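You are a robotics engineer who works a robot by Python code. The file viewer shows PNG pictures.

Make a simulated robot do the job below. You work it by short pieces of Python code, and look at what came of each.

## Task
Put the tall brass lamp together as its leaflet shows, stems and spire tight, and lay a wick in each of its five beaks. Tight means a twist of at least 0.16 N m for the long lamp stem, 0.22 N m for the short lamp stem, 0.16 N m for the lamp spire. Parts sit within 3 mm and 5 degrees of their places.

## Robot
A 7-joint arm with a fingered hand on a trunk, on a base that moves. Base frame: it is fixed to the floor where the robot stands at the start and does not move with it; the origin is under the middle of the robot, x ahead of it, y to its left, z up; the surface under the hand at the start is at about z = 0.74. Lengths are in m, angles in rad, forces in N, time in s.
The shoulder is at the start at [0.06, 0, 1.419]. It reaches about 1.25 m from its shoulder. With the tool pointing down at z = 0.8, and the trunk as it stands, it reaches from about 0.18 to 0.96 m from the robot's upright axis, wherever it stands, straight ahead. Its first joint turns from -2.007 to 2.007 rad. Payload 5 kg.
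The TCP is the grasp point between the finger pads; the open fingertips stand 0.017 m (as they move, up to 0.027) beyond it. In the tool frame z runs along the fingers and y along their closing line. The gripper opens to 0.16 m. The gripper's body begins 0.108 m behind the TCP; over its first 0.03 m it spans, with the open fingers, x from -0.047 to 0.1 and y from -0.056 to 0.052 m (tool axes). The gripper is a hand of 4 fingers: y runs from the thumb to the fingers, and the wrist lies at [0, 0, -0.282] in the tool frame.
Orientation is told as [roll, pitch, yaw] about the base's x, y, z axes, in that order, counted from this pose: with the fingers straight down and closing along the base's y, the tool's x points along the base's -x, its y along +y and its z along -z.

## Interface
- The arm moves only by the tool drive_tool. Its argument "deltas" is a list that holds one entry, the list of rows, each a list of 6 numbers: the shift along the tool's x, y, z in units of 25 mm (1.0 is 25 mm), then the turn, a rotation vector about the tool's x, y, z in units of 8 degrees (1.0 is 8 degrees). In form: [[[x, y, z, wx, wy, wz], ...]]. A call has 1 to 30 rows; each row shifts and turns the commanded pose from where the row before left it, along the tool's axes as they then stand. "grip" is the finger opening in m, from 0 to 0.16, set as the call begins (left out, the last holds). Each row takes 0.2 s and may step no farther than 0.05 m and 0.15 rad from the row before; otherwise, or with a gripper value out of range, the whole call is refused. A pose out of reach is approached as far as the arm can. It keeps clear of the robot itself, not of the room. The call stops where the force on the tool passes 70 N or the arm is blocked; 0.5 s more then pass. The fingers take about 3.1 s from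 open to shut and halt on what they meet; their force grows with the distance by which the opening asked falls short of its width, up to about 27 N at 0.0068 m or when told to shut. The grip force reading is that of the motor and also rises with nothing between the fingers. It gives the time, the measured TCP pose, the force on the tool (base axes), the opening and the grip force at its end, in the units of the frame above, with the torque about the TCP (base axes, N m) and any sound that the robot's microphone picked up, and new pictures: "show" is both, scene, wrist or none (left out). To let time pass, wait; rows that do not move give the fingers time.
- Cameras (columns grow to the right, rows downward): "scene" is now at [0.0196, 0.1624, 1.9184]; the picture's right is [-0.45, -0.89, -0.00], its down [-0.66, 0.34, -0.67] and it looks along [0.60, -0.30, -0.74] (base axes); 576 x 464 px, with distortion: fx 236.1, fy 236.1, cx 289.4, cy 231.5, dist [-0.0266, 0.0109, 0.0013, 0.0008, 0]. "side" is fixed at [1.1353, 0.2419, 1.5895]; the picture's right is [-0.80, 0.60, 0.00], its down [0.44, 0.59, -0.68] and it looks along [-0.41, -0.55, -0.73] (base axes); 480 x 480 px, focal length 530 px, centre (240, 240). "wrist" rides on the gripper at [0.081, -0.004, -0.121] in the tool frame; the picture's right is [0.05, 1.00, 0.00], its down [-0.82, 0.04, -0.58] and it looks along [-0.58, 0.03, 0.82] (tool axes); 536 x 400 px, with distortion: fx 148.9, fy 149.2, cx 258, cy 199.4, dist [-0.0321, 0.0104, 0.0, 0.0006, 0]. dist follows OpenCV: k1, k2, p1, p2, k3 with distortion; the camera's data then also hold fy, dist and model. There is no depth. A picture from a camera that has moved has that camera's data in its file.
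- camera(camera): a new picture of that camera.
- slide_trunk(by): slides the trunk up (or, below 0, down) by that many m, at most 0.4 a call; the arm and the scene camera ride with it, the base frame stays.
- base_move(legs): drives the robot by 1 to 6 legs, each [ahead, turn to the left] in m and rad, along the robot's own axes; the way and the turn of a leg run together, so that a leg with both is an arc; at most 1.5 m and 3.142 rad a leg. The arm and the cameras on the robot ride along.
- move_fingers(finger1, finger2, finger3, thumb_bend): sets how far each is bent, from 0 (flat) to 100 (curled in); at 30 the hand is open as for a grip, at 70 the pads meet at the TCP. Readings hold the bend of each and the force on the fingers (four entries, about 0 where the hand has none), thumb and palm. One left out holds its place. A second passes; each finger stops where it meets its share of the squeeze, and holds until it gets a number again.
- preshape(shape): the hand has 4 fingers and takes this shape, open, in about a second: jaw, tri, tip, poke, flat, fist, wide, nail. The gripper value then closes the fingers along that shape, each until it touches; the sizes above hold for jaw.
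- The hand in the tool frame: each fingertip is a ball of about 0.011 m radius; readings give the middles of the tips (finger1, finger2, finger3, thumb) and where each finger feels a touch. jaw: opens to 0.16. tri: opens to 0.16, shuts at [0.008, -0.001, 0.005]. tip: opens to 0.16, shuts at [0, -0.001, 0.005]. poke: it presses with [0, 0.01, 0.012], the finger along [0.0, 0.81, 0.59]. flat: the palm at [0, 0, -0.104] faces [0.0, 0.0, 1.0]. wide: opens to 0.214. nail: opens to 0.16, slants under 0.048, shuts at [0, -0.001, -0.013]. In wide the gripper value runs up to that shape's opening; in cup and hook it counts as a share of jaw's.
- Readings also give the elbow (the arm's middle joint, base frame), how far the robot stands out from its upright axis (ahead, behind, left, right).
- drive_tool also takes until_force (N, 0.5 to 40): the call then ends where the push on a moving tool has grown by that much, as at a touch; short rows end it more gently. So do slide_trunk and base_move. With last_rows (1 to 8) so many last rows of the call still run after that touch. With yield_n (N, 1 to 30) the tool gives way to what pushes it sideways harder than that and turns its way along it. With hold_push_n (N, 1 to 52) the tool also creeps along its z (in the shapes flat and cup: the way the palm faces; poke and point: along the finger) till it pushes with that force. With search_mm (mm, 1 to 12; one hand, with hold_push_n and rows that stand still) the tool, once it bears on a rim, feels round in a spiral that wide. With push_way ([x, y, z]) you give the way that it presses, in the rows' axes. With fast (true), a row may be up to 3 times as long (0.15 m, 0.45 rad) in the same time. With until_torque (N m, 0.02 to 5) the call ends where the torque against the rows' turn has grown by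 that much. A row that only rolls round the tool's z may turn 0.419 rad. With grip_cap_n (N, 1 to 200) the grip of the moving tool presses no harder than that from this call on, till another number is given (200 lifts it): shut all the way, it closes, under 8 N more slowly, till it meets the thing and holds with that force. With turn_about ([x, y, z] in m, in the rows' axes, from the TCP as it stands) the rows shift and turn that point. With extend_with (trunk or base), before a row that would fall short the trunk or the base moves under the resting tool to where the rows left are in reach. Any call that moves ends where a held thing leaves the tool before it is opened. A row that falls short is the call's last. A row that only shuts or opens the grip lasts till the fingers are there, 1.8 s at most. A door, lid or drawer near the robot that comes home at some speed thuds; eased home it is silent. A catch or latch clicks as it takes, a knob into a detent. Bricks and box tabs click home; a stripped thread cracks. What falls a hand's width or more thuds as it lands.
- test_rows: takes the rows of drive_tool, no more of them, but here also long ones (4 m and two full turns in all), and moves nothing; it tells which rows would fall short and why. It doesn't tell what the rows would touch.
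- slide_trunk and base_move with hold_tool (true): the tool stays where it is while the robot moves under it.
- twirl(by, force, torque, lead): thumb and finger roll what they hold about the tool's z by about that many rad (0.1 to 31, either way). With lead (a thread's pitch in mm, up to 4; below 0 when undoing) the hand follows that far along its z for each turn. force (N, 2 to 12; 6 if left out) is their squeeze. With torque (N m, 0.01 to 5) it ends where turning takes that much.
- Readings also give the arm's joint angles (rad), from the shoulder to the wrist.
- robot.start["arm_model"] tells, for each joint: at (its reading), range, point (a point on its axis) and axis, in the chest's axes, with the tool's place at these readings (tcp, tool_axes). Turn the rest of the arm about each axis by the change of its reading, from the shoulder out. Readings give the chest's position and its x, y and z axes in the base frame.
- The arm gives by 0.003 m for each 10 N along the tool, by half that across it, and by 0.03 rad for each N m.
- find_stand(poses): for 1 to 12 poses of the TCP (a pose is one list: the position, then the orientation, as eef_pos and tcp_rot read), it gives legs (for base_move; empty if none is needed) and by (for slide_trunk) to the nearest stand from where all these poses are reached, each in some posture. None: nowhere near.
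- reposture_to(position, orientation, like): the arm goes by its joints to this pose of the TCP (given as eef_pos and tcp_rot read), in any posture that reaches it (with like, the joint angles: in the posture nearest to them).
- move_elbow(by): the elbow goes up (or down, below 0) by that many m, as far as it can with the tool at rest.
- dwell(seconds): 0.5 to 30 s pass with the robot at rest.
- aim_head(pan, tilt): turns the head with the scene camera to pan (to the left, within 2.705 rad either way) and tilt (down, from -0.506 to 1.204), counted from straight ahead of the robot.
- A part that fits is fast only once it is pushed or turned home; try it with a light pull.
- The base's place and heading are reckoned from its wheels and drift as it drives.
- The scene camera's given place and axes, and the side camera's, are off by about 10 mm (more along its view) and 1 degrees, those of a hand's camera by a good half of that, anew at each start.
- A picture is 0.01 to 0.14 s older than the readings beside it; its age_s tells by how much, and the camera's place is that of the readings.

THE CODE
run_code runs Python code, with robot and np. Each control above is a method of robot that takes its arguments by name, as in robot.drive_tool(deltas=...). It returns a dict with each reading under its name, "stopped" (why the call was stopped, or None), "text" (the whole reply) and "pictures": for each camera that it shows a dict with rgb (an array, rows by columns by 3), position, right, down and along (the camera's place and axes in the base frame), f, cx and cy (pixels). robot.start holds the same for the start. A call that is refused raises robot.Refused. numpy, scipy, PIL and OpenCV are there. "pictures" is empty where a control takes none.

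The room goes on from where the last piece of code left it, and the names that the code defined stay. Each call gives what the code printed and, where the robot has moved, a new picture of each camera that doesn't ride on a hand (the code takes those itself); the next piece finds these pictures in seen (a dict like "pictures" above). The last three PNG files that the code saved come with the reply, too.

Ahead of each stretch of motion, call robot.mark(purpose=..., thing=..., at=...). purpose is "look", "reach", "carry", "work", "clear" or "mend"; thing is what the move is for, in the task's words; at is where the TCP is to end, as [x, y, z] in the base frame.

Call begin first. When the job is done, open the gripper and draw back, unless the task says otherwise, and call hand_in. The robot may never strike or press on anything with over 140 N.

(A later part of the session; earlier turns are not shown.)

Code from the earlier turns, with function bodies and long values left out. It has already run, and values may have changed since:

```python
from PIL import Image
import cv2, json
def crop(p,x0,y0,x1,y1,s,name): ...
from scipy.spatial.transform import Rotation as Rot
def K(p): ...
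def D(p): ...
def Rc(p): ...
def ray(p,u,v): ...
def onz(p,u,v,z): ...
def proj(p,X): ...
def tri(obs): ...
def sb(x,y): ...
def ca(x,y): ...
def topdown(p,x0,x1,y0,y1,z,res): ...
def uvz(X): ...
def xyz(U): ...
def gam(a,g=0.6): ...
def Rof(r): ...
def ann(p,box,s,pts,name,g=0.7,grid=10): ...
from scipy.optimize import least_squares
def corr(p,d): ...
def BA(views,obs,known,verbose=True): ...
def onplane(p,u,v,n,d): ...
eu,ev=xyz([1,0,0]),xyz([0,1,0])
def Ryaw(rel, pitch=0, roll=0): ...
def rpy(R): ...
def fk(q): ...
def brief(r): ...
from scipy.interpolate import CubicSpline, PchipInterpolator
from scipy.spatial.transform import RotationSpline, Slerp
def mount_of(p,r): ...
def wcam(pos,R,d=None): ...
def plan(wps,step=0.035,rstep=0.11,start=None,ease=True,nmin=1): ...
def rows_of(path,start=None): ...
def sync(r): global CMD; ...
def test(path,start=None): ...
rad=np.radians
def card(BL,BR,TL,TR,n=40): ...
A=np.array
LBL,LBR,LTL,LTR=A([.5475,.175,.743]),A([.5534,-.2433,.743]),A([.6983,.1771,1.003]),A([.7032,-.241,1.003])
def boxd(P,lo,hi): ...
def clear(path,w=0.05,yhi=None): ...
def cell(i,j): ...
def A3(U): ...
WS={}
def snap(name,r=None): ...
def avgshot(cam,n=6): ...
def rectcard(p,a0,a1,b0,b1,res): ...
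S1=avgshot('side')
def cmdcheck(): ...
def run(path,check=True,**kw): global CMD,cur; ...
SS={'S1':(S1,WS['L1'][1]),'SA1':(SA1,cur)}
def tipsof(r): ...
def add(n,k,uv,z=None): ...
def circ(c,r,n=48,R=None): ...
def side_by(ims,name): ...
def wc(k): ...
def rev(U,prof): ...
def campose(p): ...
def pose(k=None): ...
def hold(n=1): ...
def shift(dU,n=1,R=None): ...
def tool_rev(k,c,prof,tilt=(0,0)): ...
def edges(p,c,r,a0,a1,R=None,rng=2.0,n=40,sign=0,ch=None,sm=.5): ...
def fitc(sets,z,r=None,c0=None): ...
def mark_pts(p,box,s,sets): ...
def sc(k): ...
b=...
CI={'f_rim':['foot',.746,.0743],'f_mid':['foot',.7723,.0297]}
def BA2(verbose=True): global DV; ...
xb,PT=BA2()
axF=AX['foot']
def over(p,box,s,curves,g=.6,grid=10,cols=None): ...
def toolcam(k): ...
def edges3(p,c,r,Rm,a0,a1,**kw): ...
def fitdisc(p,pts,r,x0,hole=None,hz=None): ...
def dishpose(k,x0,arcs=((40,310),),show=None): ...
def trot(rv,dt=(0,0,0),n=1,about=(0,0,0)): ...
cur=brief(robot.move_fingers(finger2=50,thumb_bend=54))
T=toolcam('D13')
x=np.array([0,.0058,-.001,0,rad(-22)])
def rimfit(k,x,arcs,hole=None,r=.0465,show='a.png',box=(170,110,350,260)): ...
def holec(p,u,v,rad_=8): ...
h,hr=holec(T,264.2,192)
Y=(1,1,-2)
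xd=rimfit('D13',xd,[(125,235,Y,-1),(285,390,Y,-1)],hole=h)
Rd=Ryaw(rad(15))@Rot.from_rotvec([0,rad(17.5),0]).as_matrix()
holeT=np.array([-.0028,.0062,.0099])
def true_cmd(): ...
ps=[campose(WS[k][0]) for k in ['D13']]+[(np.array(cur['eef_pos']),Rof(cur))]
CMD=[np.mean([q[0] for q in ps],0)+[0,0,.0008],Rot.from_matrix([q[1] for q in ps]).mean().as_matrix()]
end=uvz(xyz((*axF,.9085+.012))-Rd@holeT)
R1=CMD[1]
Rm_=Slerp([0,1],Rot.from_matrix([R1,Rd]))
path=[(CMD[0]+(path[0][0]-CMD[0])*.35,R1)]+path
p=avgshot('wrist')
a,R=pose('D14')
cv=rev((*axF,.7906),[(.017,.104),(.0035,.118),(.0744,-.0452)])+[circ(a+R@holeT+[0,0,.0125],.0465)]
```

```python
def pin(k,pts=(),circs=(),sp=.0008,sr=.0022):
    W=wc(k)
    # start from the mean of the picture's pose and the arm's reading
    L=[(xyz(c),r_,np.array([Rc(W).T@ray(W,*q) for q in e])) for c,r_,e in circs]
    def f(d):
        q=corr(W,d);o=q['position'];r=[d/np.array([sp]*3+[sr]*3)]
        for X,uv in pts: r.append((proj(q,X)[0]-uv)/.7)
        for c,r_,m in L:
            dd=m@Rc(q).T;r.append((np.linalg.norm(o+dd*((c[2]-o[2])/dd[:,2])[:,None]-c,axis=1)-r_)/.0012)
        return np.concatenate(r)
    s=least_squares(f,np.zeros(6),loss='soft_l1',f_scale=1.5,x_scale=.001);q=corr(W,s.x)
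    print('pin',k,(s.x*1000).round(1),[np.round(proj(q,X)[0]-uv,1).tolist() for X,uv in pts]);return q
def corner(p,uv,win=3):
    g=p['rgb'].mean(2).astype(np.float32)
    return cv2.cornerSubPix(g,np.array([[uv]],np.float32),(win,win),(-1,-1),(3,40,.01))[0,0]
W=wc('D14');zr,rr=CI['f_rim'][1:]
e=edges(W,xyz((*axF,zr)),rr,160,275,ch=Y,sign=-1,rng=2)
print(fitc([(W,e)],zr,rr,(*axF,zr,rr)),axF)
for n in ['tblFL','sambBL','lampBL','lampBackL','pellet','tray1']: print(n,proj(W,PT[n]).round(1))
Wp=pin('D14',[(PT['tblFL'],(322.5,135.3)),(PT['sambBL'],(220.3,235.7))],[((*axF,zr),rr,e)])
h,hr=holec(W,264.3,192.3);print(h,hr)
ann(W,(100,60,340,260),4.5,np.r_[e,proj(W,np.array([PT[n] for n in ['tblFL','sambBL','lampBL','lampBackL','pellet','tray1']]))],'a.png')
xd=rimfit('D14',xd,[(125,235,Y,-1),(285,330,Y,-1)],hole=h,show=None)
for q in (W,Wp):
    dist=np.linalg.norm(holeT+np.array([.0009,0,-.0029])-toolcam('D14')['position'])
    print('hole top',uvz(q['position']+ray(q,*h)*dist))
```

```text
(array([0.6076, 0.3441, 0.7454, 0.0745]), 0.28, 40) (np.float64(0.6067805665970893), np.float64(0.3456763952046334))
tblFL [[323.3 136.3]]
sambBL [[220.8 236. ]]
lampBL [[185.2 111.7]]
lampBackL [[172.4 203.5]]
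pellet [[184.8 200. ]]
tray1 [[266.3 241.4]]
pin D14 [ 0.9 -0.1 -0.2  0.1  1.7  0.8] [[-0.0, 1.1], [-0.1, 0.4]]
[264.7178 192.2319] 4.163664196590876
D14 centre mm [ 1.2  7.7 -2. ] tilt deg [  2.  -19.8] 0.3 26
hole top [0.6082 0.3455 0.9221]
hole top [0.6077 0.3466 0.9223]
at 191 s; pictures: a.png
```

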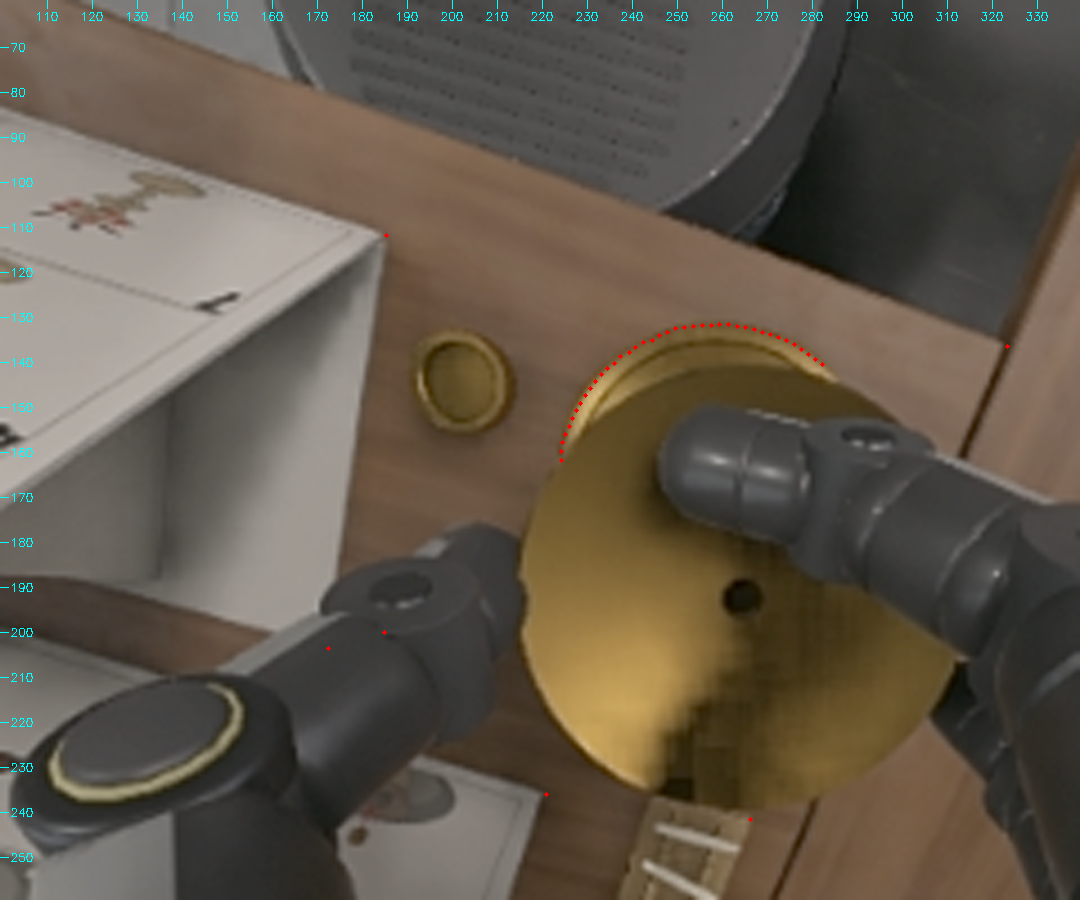

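```python
p0=CMD[0].copy();R_=CMD[1]
path=[(p0+xyz((-.001,-.0002,-z)),R_) for z in [.003,.006]+list(np.arange(.008,.029,.002))]
r=run(path,until_force=3);print(cur['finger forces'])
p=avgshot('wrist');WS['D15']=(p,cur);a,R=pose('D15');SS['D15']=(avgshot('side'),cur)
print('dish bottom',uvz(a+R@holeT))
cv=rev((*axF,.7906),[(.0035,.118),(.0744,-.0452)])
side_by([over(wc('D15'),(235,160,295,220),14,cv[1:]),over(wc('D15'),(195,120,330,260),6,cv)],'a.png')
```

```text
t 194.1 stop stopped in row 13: the force on the tool changed by as much as was asked; the commanded pose now lies on the row's line, as far along as the tool got uvz [0.6084 0.3386 0.9055] yawrel 15.2 zaxis [-0.287 -0.079 -0.955] F [-0.7, -0.7, -1.6] T [-0.03, 0.02, 0.0] w 0.0412 ff 5.8 q [-0.35  1.06  0.21  2.04 -0.28  0.36 -1.01]
  err mm [ 0.7 -1.   2.7] rot [-0.    -0.004  0.004]
  TEXT ['touch: [[0.0284, -0.0044, 0.0102], [0.0019, 0.0531, -0.0061], -, [0.0015, -0.0383, -0.0019]]', "joints allow a turn about the tool's z of: [5.236, -2.793]", "stopped in row 13: the force on the tool changed by as much as was asked; the commanded pose now lies on the row's line, as far along as the tool got"]
[0.7, 4.2, 0.0, 0.0, 6.0, 0.0]
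campose [0.609  0.3393 0.9038] z [-0.2863 -0.0771 -0.955 ] vs CMD [ 0.6  0.8 -1.7] [ 0.0012 -0.0007 -0.0032]
dish bottom [0.6071 0.3452 0.8935]
at 194 s; pictures: scene, side, a.png
```

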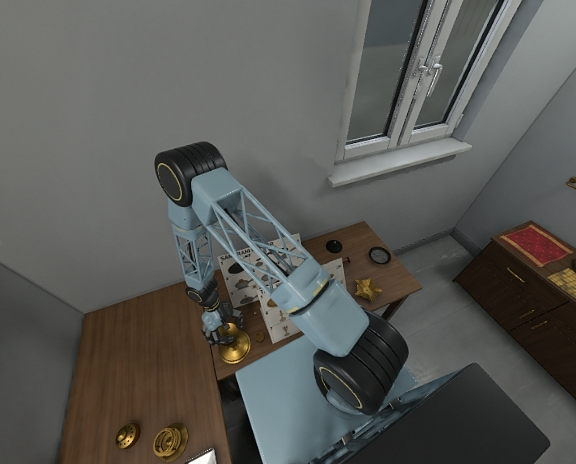

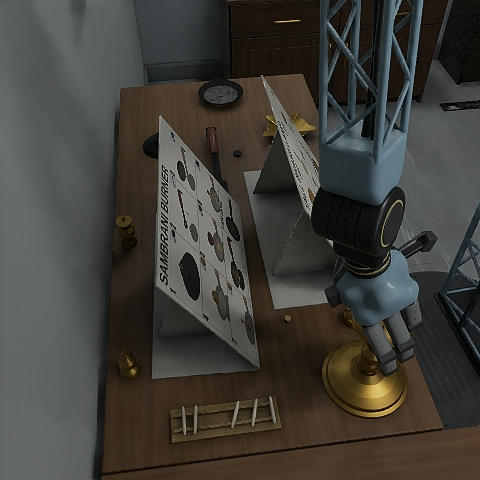

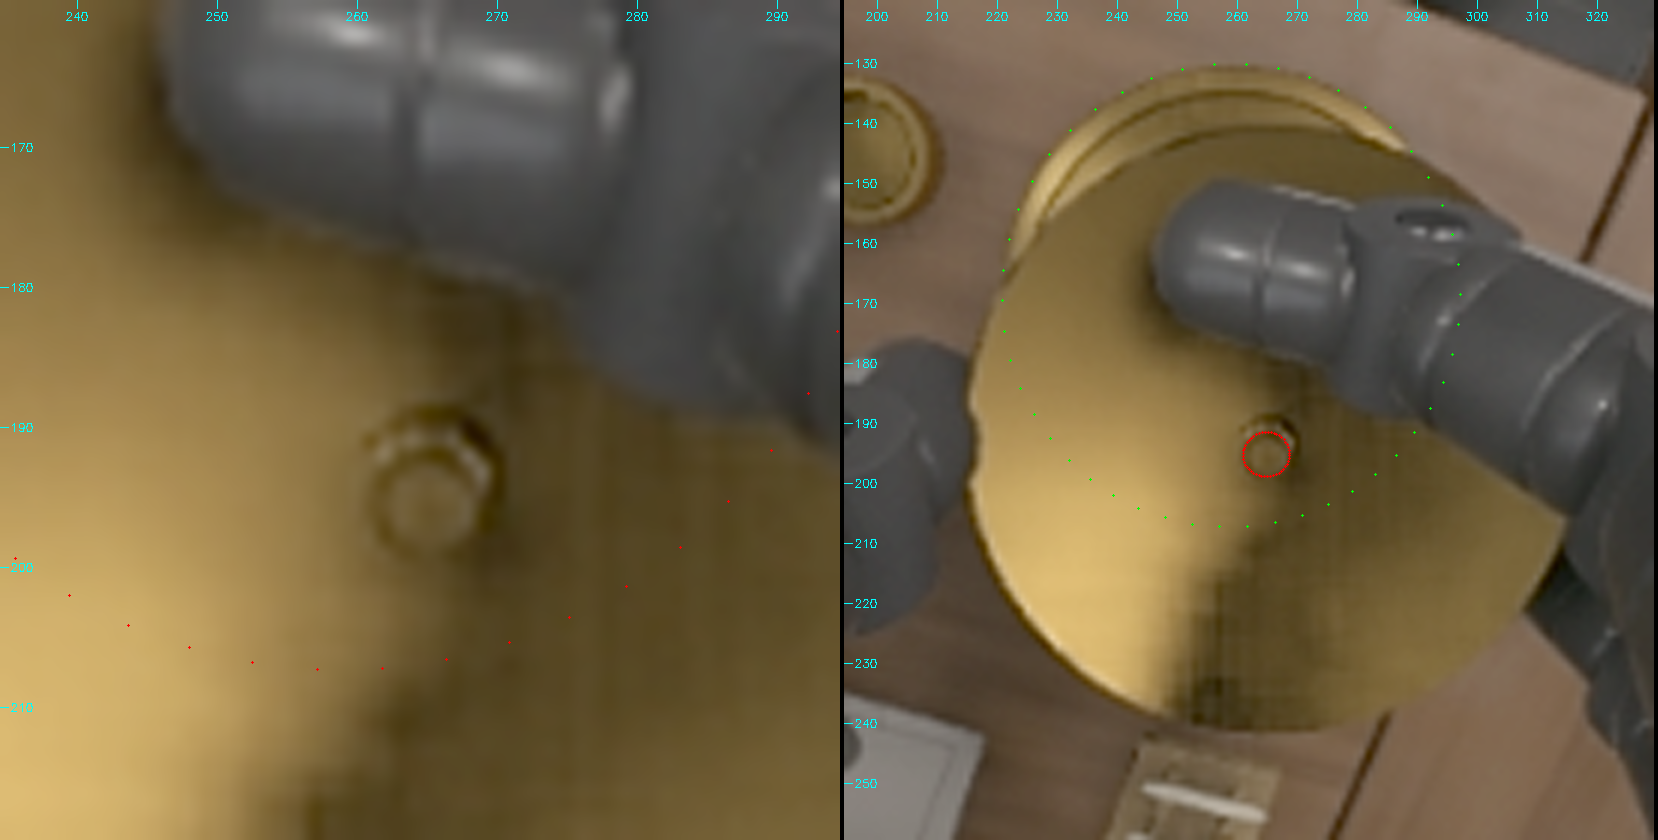

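```python
robot.mark(purpose='clear',thing='drip dish of the lamp',at=A3((.608,.339,.96)))
cur=brief(robot.move_fingers(finger2=36,finger3=36,thumb_bend=38));print(cur['bend'],cur['finger forces'])
ps=[campose(WS['D15'][0]),(np.array(cur['eef_pos']),Rof(cur))]
CMD=[np.mean([q[0] for q in ps],0),Rot.from_matrix([q[1] for q in ps]).mean().as_matrix()]
PB=rad(3.5)
robot.mark(purpose='reach',thing='short lamp stem',at=A3((1.022,-.04,.78)))
R1=CMD[1];Rm_=Slerp([0,1],Rot.from_matrix([R1,Ryaw(0,PB)]))
path=plan([((.609,.339,.95),R1),((.62,.325,1.04),Rm_(.25).as_matrix()),((.72,.17,1.07),Rm_(.6).as_matrix()),((.93,-.17,1.07),Ryaw(0,PB)),((1.005,-.215,1.0),Ryaw(0,PB)),((1.015,-.20,.90),Ryaw(0,PB))],step=.045)
print(len(path));clear(path,.13)
r=run(path,grip=0.16)
p=avgshot('wrist');WS['B0']=(p,cur);a,R=pose('B0');SS['B0']=(avgshot('side'),cur)
crop(p,0,0,536,400,2,'c.png')
cv=rev((*axF,.8945),[(.0465,.0125),(.0035,.014)])
side_by([over(sc('B0'),(330,270,430,380),8,cv)],'a.png')
```

```text
t 195.5 stop None uvz [0.608  0.3388 0.9044] yawrel 15.1 zaxis [-0.289 -0.079 -0.954] F [0.5, -0.3, 1.4] T [-0.01, 0.08, 0.0] w 0.057 ff 0.6 q [-0.35  1.06  0.21  2.03 -0.28  0.36 -1.01]
[75.0, 41.0, 37.0, 46.0] [1.7, 0.1, 0.0, 0.0, 0.0, 0.0]
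25
leaflet mm [74 79 82 81 65 45 45 50 52 52 55 65 80 75 61 52 51 50 47 27 37 44 46 46 43] wall min 18
t 201.7 stop None uvz [ 1.0137 -0.2001  0.9016] yawrel 0.2 zaxis [ 0.061  0.    -0.998] F [0.0, -0.9, -0.6] T [-0.01, -0.01, 0.0] w 0.1599 ff 0.1 q [ 0.55  1.26  0.23  1.29 -0.37  0.57 -1.68]
  err mm [-1.3 -0.1  1.6] rot [-0.     0.     0.003]
  TEXT ["joints allow a turn about the tool's z of: [5.585, -1.745]"]
campose [ 1.0137 -0.1994  0.9011] z [ 0.0613  0.001  -0.9981] vs CMD [-1.3  0.6  1.1] [ 0.001  -0.0002  0.0008]
at 202 s; pictures: scene, side, c.png, a.png
```

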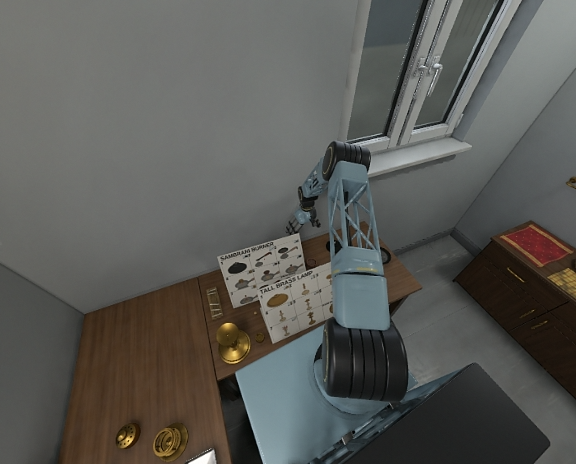

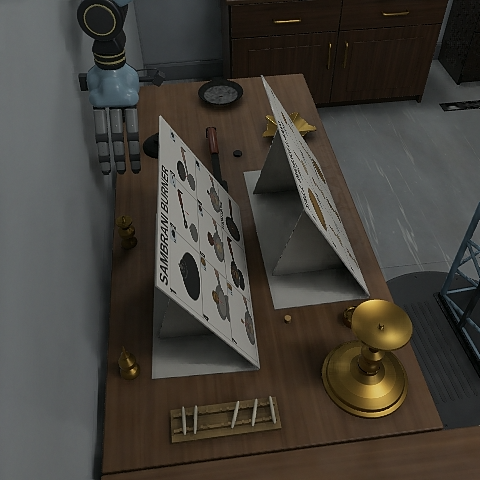

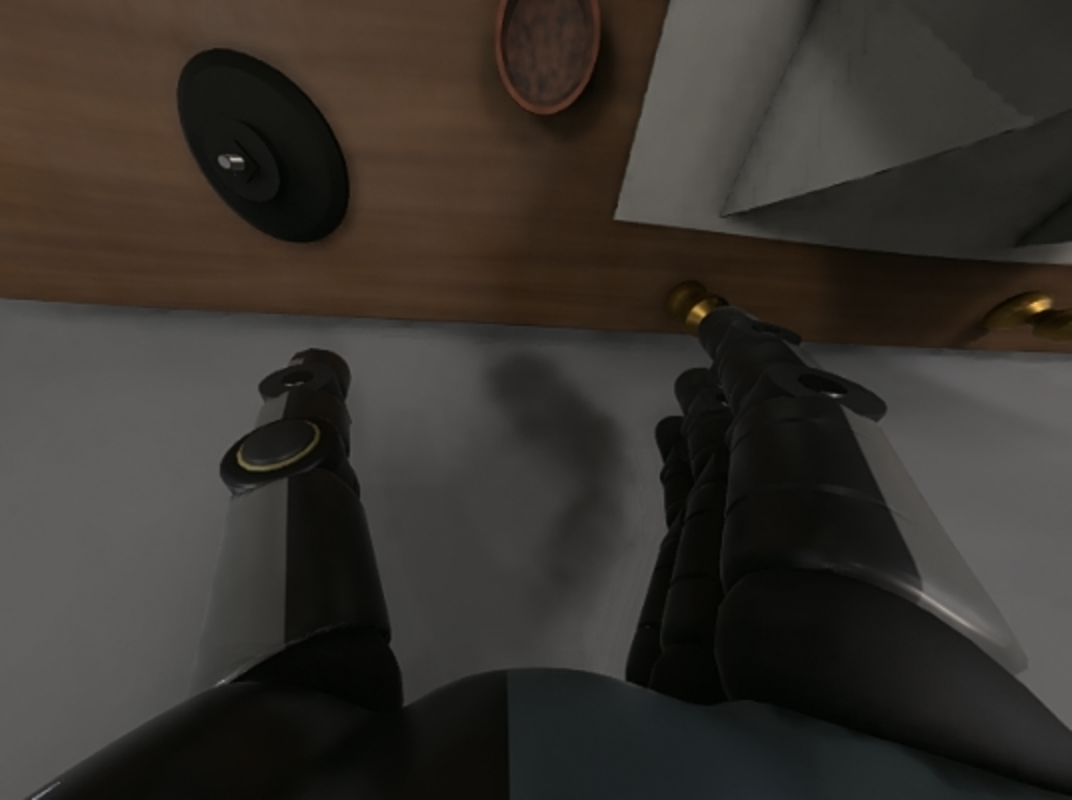

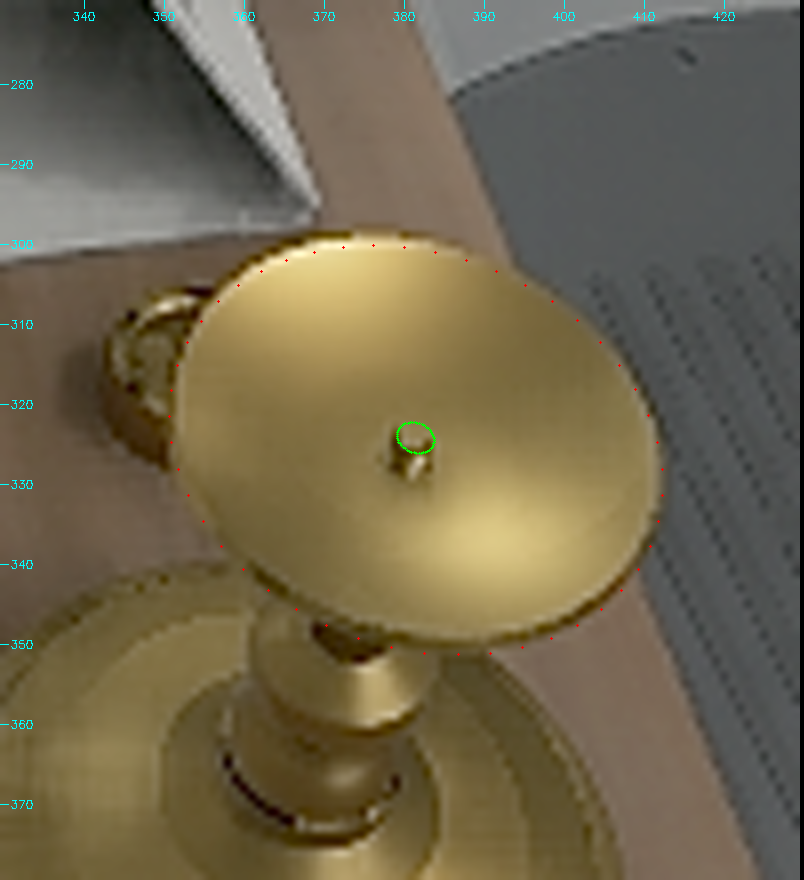

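```python
profB=[(.0165,.003),(.016,.030),(.016,.038),(.0165,.067)]
cv=rev((1.022,-.0406,.7405),profB)
side_by([over(wc('B0'),(325,130,375,180),12,cv),over(sc('B0'),(108,207,143,257),12,cv),over(wc('W1'),(252,235,287,275),12,cv)],'a.png')
W=wc('B0');print('plate corner',uvz(onz(W,307.3,109.3,.7425)),'fin foot',uvz(onz(W,361,107.5,.7425)))
for q in [(515,60),(440,85)]: print('fin edge',uvz(onplane(W,*q,ev,-.038)))
print('table edge',uvz(onz(W,260,162,.7405)))
crop(gam(W['rgb']),290,0,536,200,4.5,'b.png')
```

```text
plate corner [ 0.9608 -0.1225  0.7425] fin foot [ 0.953  -0.0378  0.7425]
fin edge [ 0.9131 -0.038   0.8808]
fin edge [ 0.9237 -0.038   0.8456]
table edge [ 1.0549 -0.1917  0.7405]
at 202 s; pictures: a.png, b.png
```

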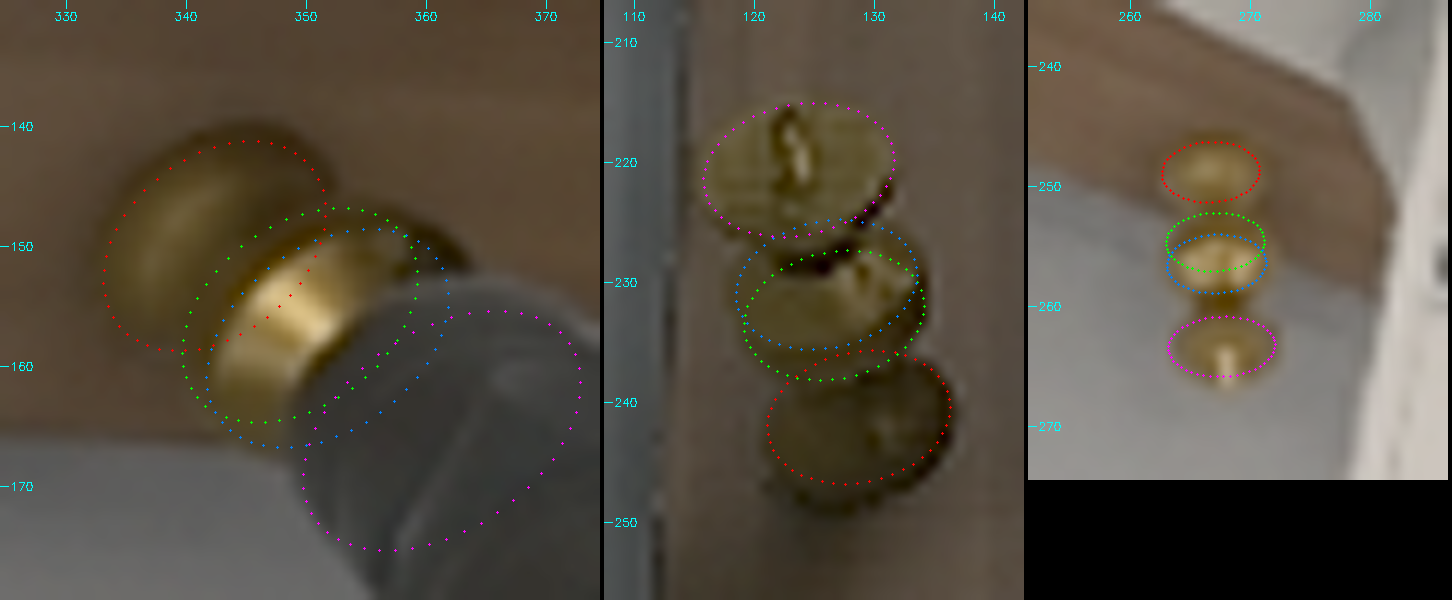

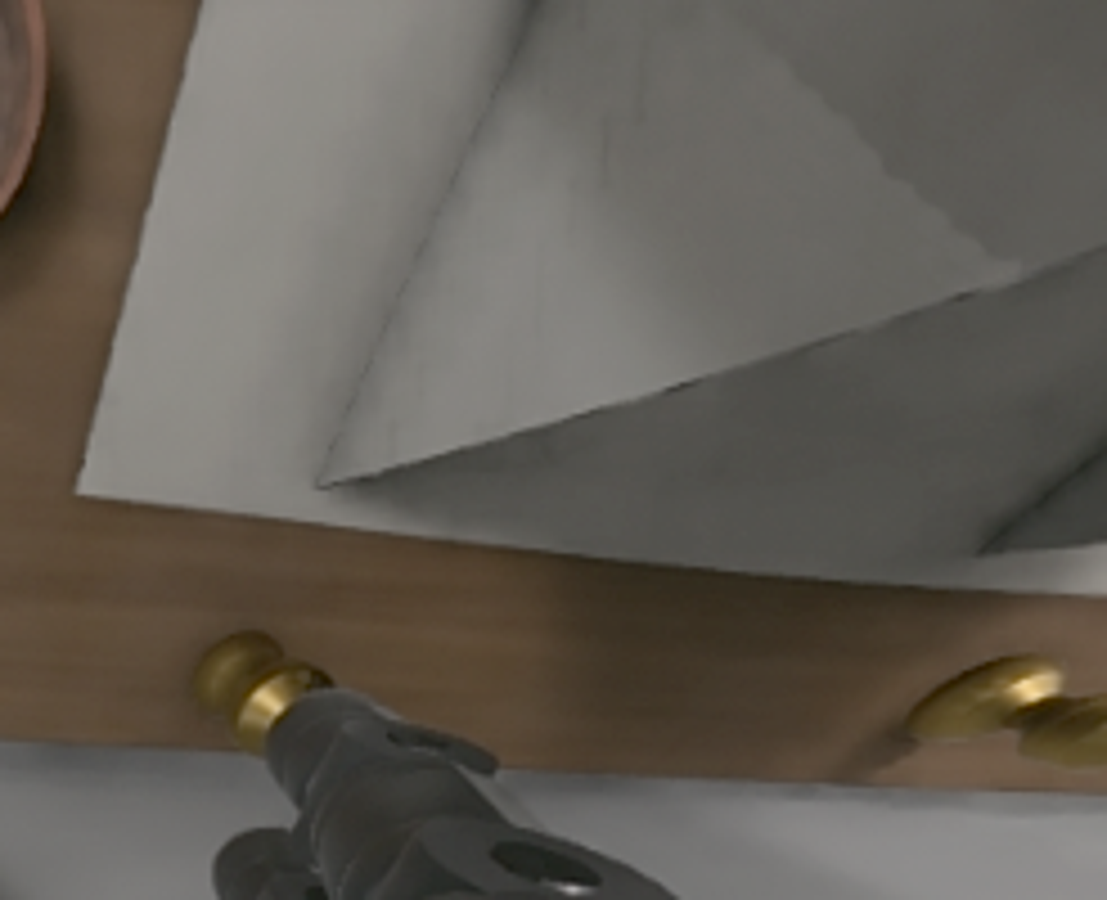

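```python
LF=[A([.784,.218,.743]),A([.965,.213,.743]),A([.9,.215,.94]),A([.9,.215,.94])]
OB=np.r_[card(LBL,LBR,LTL,LTR,80),card(A([.7872,.3051,.743]),A([.771,-.117,.743]),A([.939,.298,1.005]),A([.922,-.1205,1.005]),100),
 card(A([.784,.218,.743]),A([.968,.213,.743]),A([.909,.215,.95]),A([.909,.215,.95]),60),card(A([.774,-.034,.743]),A([.953,-.038,.743]),A([.893,-.038,.95]),A([.893,-.038,.95]),60)]
a,R=campose(WS['B0'][0]);CMD[0]=CMD[0]+(np.mean([a,cur['eef_pos']],0)-CMD[0])*.8
RB=Ryaw(rad(5),rad(3))
cur=brief(robot.preshape(shape='tip'))
path=plan([((1.019,-.16,.862),RB),((1.0205,-.125,.848),RB),((1.021,-.085,.818),RB)],step=.02)
clear(path,.16,.135)
r=run(path)
p=avgshot('wrist');WS['B1']=(p,cur);a,R=pose('B1');SS['B1']=(avgshot('side'),cur)
profB=[(.018,.002),(.017,.031),(.017,.039),(.0168,.067),(.0035,.081)]
cv=rev((1.0218,-.0402,.7405),profB)
side_by([over(wc('B1'),(255,130,355,230),9,cv),over(sc('B1'),(70,60,200,260),4.5,cv)],'a.png')
```

```text
t 202.6 stop None uvz [ 1.0137 -0.2001  0.9016] yawrel 0.2 zaxis [ 0.061  0.    -0.998] F [-0.3, -0.5, 0.7] T [0.01, 0.02, -0.03] w 0.16 ff 0.0 q [ 0.55  1.26  0.23  1.29 -0.37  0.57 -1.68]
leaflet mm [40 36 35 25 10  2  6 10 14 16] wall min 6
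t 205.1 stop None uvz [ 1.0206 -0.0852  0.8172] yawrel 4.9 zaxis [ 0.055 -0.001 -0.998] F [0.2, -0.2, 0.1] T [-0.02, -0.02, 0.01] w 0.16 ff 0.0 q [ 0.39  1.38  0.2   1.26 -0.4   0.49 -1.59]
  err mm [-0.4 -0.2 -0.8] rot [-0.001 -0.003 -0.001]
  TEXT ["joints allow a turn about the tool's z of: [5.585, -1.745]"]
campose [ 1.0211 -0.0855  0.8171] z [ 0.0545  0.0019 -0.9985] vs CMD [ 0.1 -0.5 -0.9] [ 0.002  -0.0021 -0.0021]
at 205 s; pictures: scene, side, a.png
```

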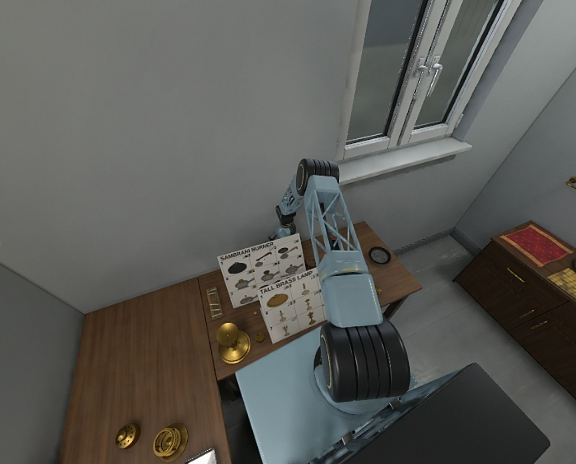

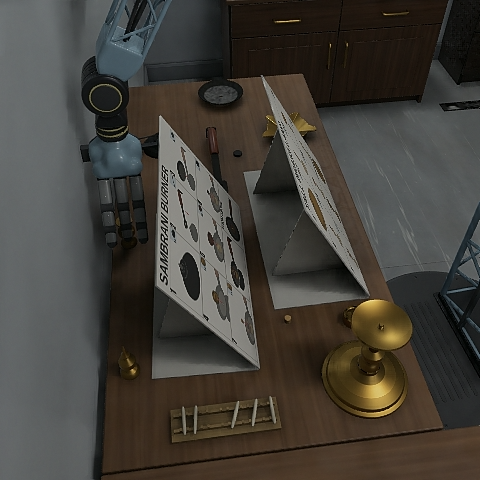

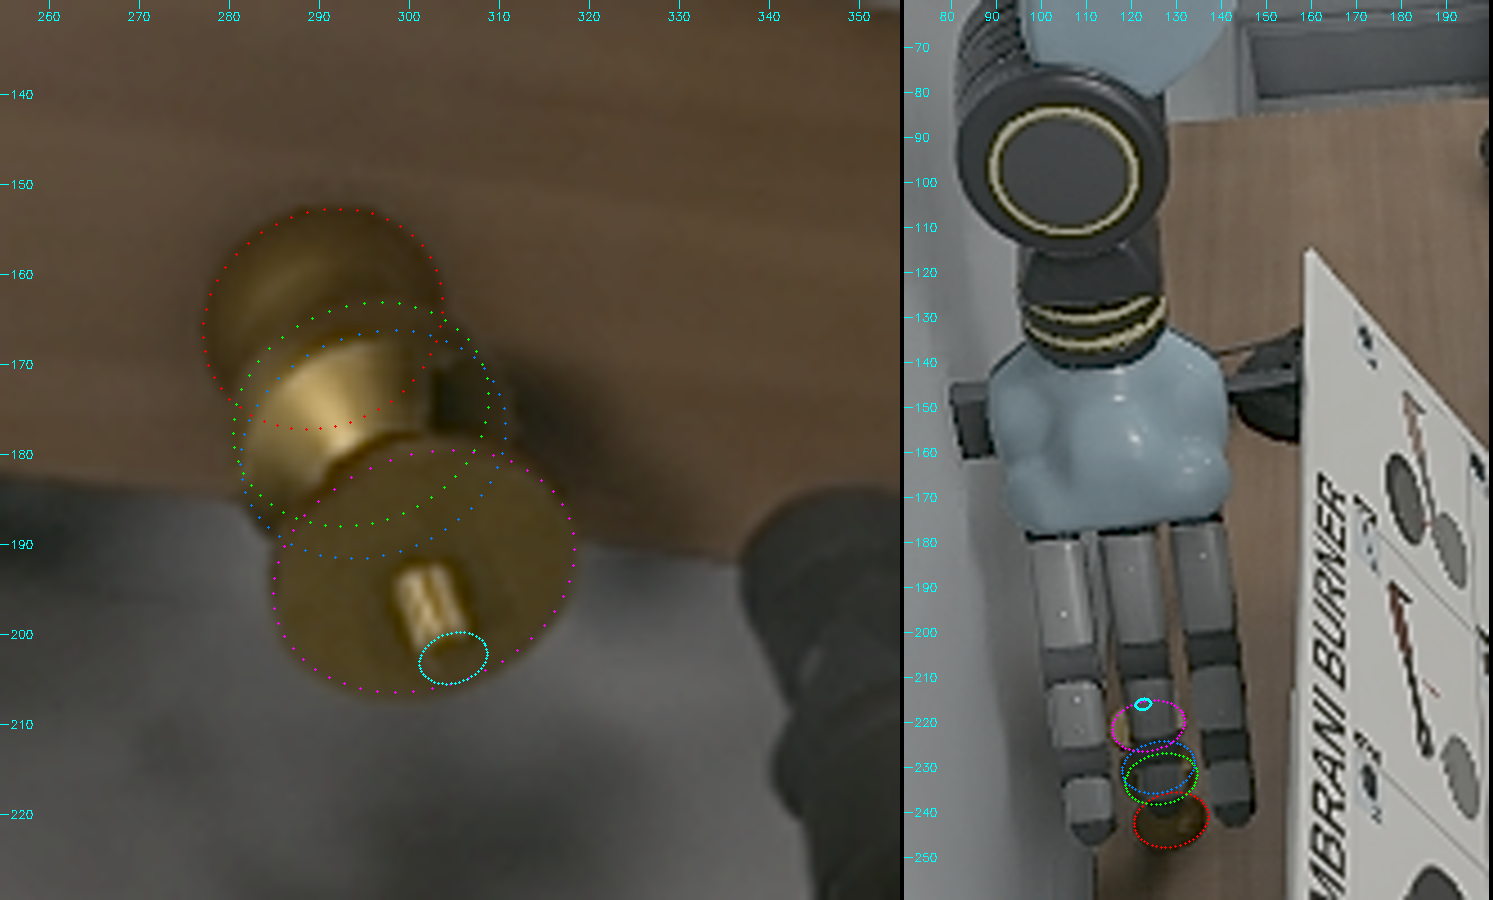

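```python
off=CMD[0]-np.mean([a,cur['eef_pos']],0)
tgt=xyz((1.0222,-.0405,.776))-RB@np.array([0,-.001,.005])+off
U=uvz(tgt);print(U)
path=plan([((U[0]-.0003,-.055,.803),RB),((U[0],U[1]-.001,.788),RB),(U,RB)],step=.0055)
clear(path,.06,.135)
r=run(path,grip=0.056,until_force=5)
p=avgshot('wrist');WS['B2']=(p,cur);a,R=pose('B2');SS['B2']=(avgshot('side'),cur);print(cur['fingertips'])
profB=[(.018,.002),(.017,.031),(.017,.039),(.0168,.068),(.0035,.082)]
cv=rev((1.0222,-.0405,.7405),profB)+[tipsof(cur)]
side_by([over(wc('B2'),(195,140,320,250),8,cv)],'a.png')
d=np.abs(SS['B2'][0]['rgb'].astype(int)-S1['rgb']).mean(2);Image.fromarray(np.clip(d*5,0,255).astype(np.uint8)).save('b.png')
```

```text
[ 1.022  -0.0391  0.7819]
leaflet mm [16 17 18 19 18 14 10  8  6  6  5  4  3  2] wall min 5
t 208.4 stop None uvz [ 1.0226 -0.04    0.7814] yawrel 4.9 zaxis [ 0.055 -0.    -0.998] F [-0.2, 1.1, -0.4] T [-0.01, 0.0, 0.02] w 0.056 ff 0.1 q [ 0.32  1.43  0.18  1.23 -0.39  0.46 -1.54]
  err mm [ 0.6 -0.8 -0.5] rot [-0.    -0.003 -0.001]
  TEXT ["joints allow a turn about the tool's z of: [5.411, -1.92]"]
campose [ 1.0216 -0.039   0.7819] z [ 0.0573  0.0008 -0.9984] vs CMD [-0.4  0.2  0.1] [ 0.0008 -0.005  -0.0006]
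[[0.0303, 0.1242, -0.0148], [-0.0002, 0.038, 0.0058], [-0.0302, 0.1232, -0.0141], [0.0002, -0.041, 0.0042]]
at 208 s; pictures: scene, side, a.png, b.png
```

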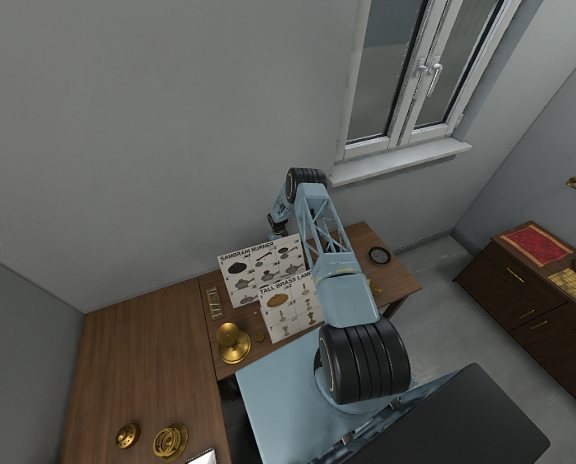

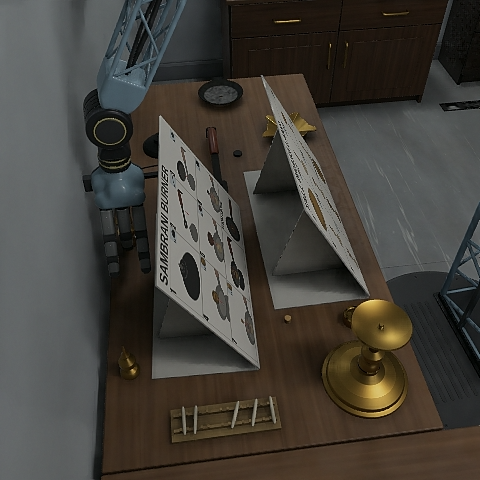

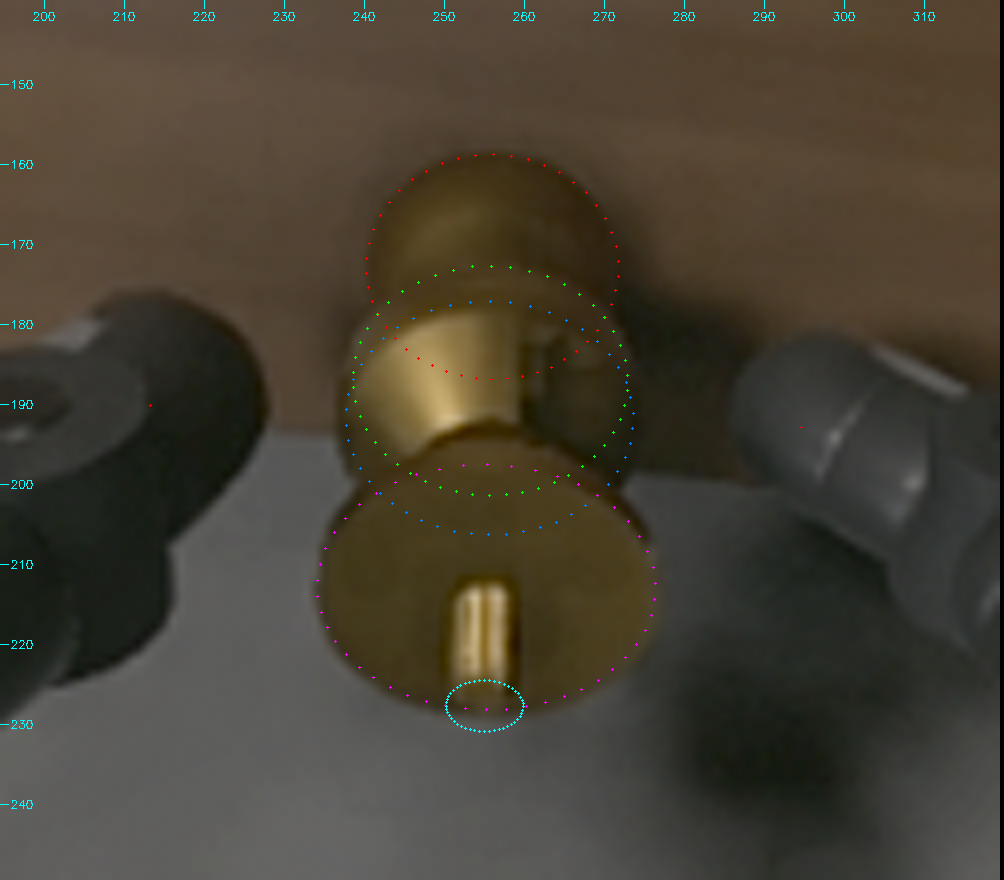

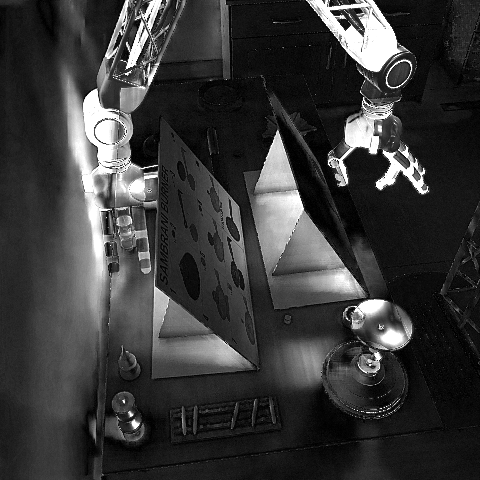

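```python
path=shift((0,-.002,.0003));path+=path[-1:]*5
r=run(path,grip=0.0,grip_cap_n=200);print(cur['fingertips'],cur['finger forces'])
p=avgshot('wrist');WS['B3']=(p,cur);a,R=pose('B3')
profB=[(.018,.002),(.0178,.032),(.0178,.0405),(.0168,.068),(.0035,.081)]
cv=rev((1.0222,-.0405,.7405),profB)+[tipsof(cur)]
side_by([over(wc('B3'),(195,140,320,250),8,cv)],'a.png')
```

```text
t 210.1 stop None uvz [ 1.0218 -0.0424  0.7813] yawrel 5.0 zaxis [ 0.055  0.002 -0.998] F [-0.6, 1.0, -0.5] T [0.04, 0.0, 0.01] w 0.0306 ff 27.6 q [ 0.32  1.43  0.19  1.23 -0.39  0.46 -1.54]
  err mm [-0.2 -1.3 -0.9] rot [ 0.002 -0.003  0.001]
  TEXT ['mean force: [0.06, 0.29, -0.05]', 'touch: [-, [-0.001, 0.018, 0.0056], -, [0.0006, -0.0187, 0.0041]]', "joints allow a turn about the tool's z of: [5.411, -1.92]"]
[[0.0299, 0.118, -0.0084], [0.0004, 0.0246, 0.0055], [-0.0301, 0.1165, -0.0079], [0.0002, -0.0268, 0.0038]] [0.1, 22.8, 0.1, 0.0, 22.5, 0.0]
campose [ 1.0203 -0.0423  0.7821] z [ 0.0573  0.0011 -0.9984] vs CMD [-1.7 -1.2 -0. ] [ 0.0012 -0.0049 -0.0016]
at 210 s; pictures: scene, side, a.png
```

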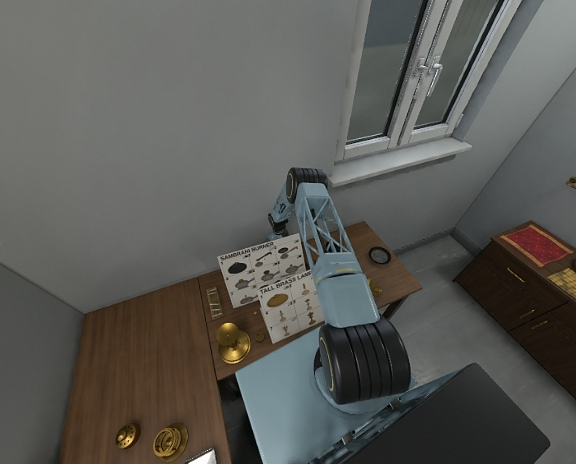

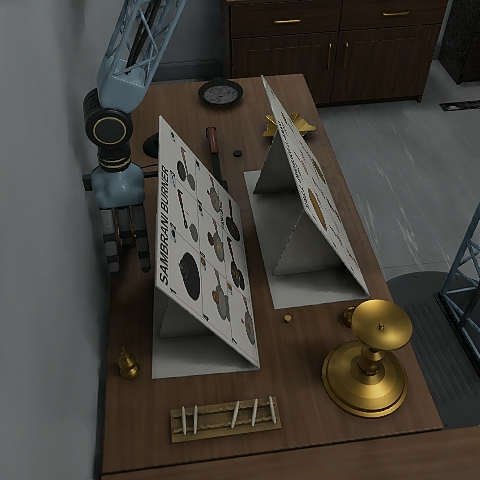

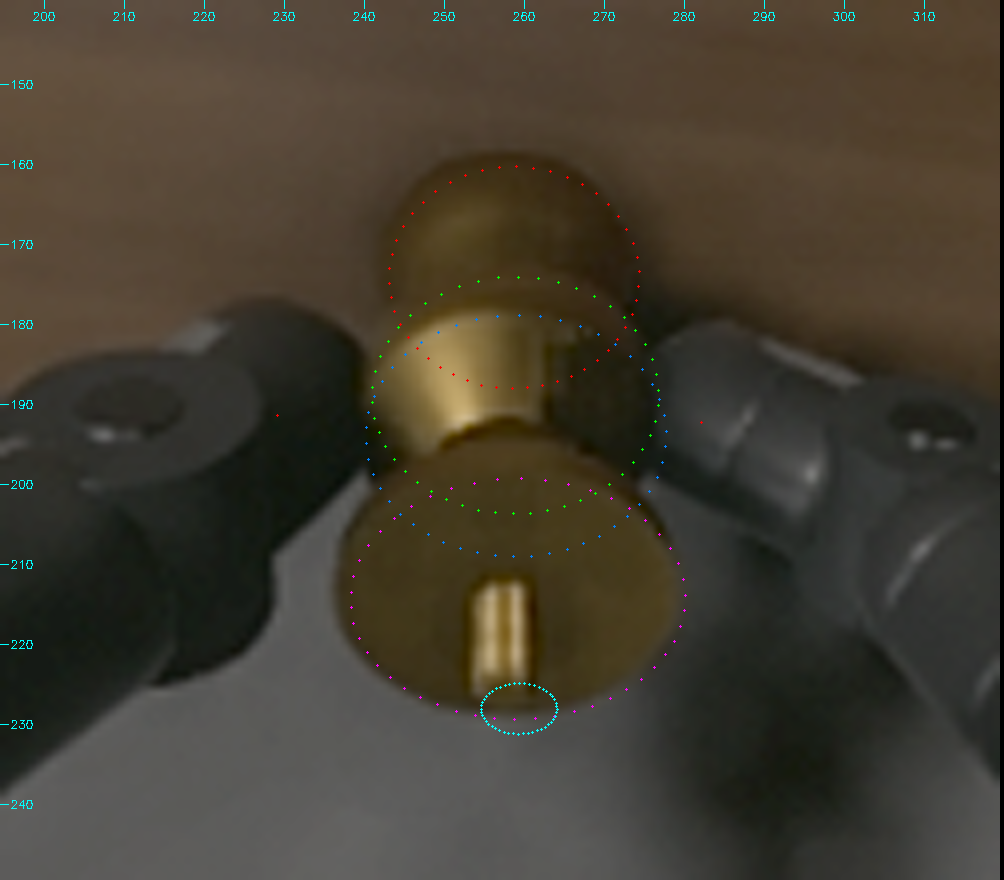

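```python
R1=Rot.from_matrix([campose(WS[k][0])[1] for k in ('B2','B3')]+[Rof(cur)]).mean().as_matrix()
CMD[1]=Rot.from_matrix([CMD[1],R1,R1]).mean().as_matrix();R1=CMD[1]
Rz=lambda a_:Rot.from_euler('z',a_).as_matrix()
botT=R1.T@np.array([0,0,-.036])+np.array([0,-.001,.005]);print(botT)
Re=Rz(rad(90))@R1
end=uvz(xyz((*axF,.922))-Re@botT);print(end)
robot.mark(purpose='carry',thing='short lamp stem',at=A3((*axF,.945)))
path=plan([((1.0215,-.048,.792),R1),((1.02,-.12,.803),R1),((1.012,-.185,.85),R1),((.995,-.205,1.0),R1),((.91,-.15,1.09),Rz(rad(12))@R1),((.70,.21,1.09),Rz(rad(70))@R1),((end[0]+.003,end[1]-.006,1.03),Re),(end,Re)],step=.046)
path=[(CMD[0]+[0,0,.004],R1)]+path
print(len(path));clear(path,.035,.13)
r=run(path)
p=avgshot('wrist');WS['B4']=(p,cur);a,R=pose('B4');SS['B4']=(avgshot('side'),cur)
b=a+R@botT;print('bottom',uvz(b))
cv=rev((*axF,.8945),[(.0465,.014),(.0035,.014)])+rev(uvz(b),profB[:4])
side_by([over(wc('B4'),(205,110,310,240),7,cv),over(sc('B4'),(340,265,430,365),9,cv)],'a.png')
```

```text
[ 0.002  -0.0009  0.0409]
[0.6058 0.3453 0.963 ]
31
leaflet mm [  3   5  25  22  29  30  27  24  22  13  21  52  68  70  72  72  70  67  67  68  68  68  68  68  76 101 129 145 131 112 104] wall min 5
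Traceback (most recent call last):
  File "code56", line 12, in <module>
    r=run(path)
  File "code15", line 10, in run
    t=robot.test_rows(deltas=[rows])['text']
      ~~~~~~~~~~~~~~~^^^^^^^^^^^^^^^
Refused: the rows must be a list of 1 to 30 entries
at 210 s; pictures: none, as the robot has not moved
```

```python
path=plan([((1.0215,-.048,.792),R1),((1.02,-.12,.803),R1),((1.012,-.185,.85),R1),((.995,-.205,1.0),R1),((.91,-.15,1.085),Rz(rad(15))@R1),((.70,.21,1.085),Rz(rad(70))@R1),((end[0]+.003,end[1]-.006,1.03),Re),(end,Re)],step=.048,rstep=.125)
path=[(CMD[0]+[0,0,.004],R1)]+path
print(len(path),uvz(np.array([q[0] for q in path[:4]])));clear(path,.035,.13)
r=run(path)
p=avgshot('wrist');WS['B4']=(p,cur);a,R=pose('B4');SS['B4']=(avgshot('side'),cur)
b=a+R@botT;print('bottom',uvz(b))
cv=rev((*axF,.8945),[(.0465,.014),(.0035,.014)])+rev(uvz(b),profB[:4])
side_by([over(wc('B4'),(205,110,310,240),7,cv),over(sc('B4'),(340,265,430,365),9,cv)],'a.png')
```

```text
31 [[ 1.022  -0.0411  0.7862]
 [ 1.0214 -0.052   0.7935]
 [ 1.0207 -0.0905  0.7988]
 [ 1.0195 -0.1293  0.806 ]]
leaflet mm [  3   5  25  22  29  30  27  24  22  14  16  47  63  65  67  67  65  62  62  63  63  63  63  64  73 100 129 145 131 112 104] wall min 5
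Traceback (most recent call last):
  File "code57", line 5, in <module>
    r=run(path)
  File "code15", line 10, in run
    t=robot.test_rows(deltas=[rows])['text']
      ~~~~~~~~~~~~~~~^^^^^^^^^^^^^^^
Refused: the rows must be a list of 1 to 30 entries
at 210 s; pictures: none, as the robot has not moved
```

```python
def plan(wps,step=0.035,rstep=0.11,start=None,ease=True,w0=(.45,),w1=(.7,.3)):
    p0,R0_=start or CMD
    P=np.array([p0]+[xyz(w[0]) for w in wps]);Rs=Rot.from_matrix([R0_]+[w[1] for w in wps])
    d=np.maximum(np.linalg.norm(np.diff(P,axis=0),axis=1)/step,(Rs[:-1].inv()*Rs[1:]).magnitude()/rstep)+1e-6
    t=np.r_[0,np.cumsum(d)];fp=PchipInterpolator(t,uvz(P));sl=Slerp(t,Rs)
    tt=np.linspace(0,t[-1],800);pp=fp(tt);rr=sl(np.minimum(tt,t[-1]))
    L=np.r_[0,np.cumsum(np.maximum(np.linalg.norm(np.diff(pp,axis=0),axis=1)/step,(rr[:-1].inv()*rr[1:]).magnitude()/rstep)+1e-9)]
    if ease and L[-1]>1.5: wv=np.r_[w0,np.ones(max(1,int(np.ceil(L[-1]-sum(w0)-sum(w1))))),w1]
    else: wv=np.ones(int(np.ceil(L[-1])))
    s=np.minimum(np.interp(np.cumsum(wv)/wv.sum()*L[-1],L,tt),t[-1])
    return [(xyz(fp(x)),sl(x).as_matrix()) for x in s]
path=plan([((1.0215,-.048,.792),R1),((1.02,-.12,.803),R1),((1.012,-.185,.85),R1),((.995,-.205,1.0),R1),((.91,-.15,1.085),Rz(rad(15))@R1),((.70,.21,1.085),Rz(rad(70))@R1),((end[0]+.003,end[1]-.006,1.03),Re),(end,Re)],step=.047,rstep=.125,w0=(.12,.35,.6))
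print(len(path),uvz(np.array([q[0] for q in path[:4]])));clear(path,.035,.13)
r=run(path)
p=avgshot('wrist');WS['B4']=(p,cur);a,R=pose('B4');SS['B4']=(avgshot('side'),cur)
b=a+R@botT;print('bottom',uvz(b))
cv=rev((*axF,.8945),[(.0465,.014),(.0035,.014)])+rev(uvz(b),profB[:4])
side_by([over(wc('B4'),(205,110,310,240),7,cv),over(sc('B4'),(340,265,430,365),9,cv)],'a.png')
```

```text
27 [[ 1.0218 -0.0438  0.7871]
 [ 1.0212 -0.0573  0.7949]
 [ 1.0207 -0.0851  0.7984]
 [ 1.0194 -0.1308  0.8066]]
leaflet mm [  3   9  25  22  30  32  25  23  14  22  52  64  67  67  63  62  62  63  63  63  64  78 107 138 133 112 104] wall min 6
t 216.2 stop None uvz [0.6072 0.3462 0.9631] yawrel 94.7 zaxis [-0.001  0.054 -0.999] F [-0.7, -0.7, -3.6] T [-0.02, 0.02, 0.0] w 0.0302 ff 27.7 q [-0.64  0.88 -0.05  2.3  -0.94 -0.1  -1.61]
  err mm [1.5 0.9 0.1] rot [-0.001  0.001 -0.005]
  TEXT ['touch: [-, [-0.0003, 0.0183, 0.0066], -, [0.0009, -0.0174, 0.0034]]', "joints allow a turn about the tool's z of: [6.283, -1.92]"]
campose [0.6057 0.3454 0.9626] z [-0.0023  0.0522 -0.9986] vs CMD [-0.   0.  -0.4] [-0.003   0.0019 -0.0068]
bottom [0.6067 0.3456 0.9216]
at 216 s; pictures: scene, side, a.png
```

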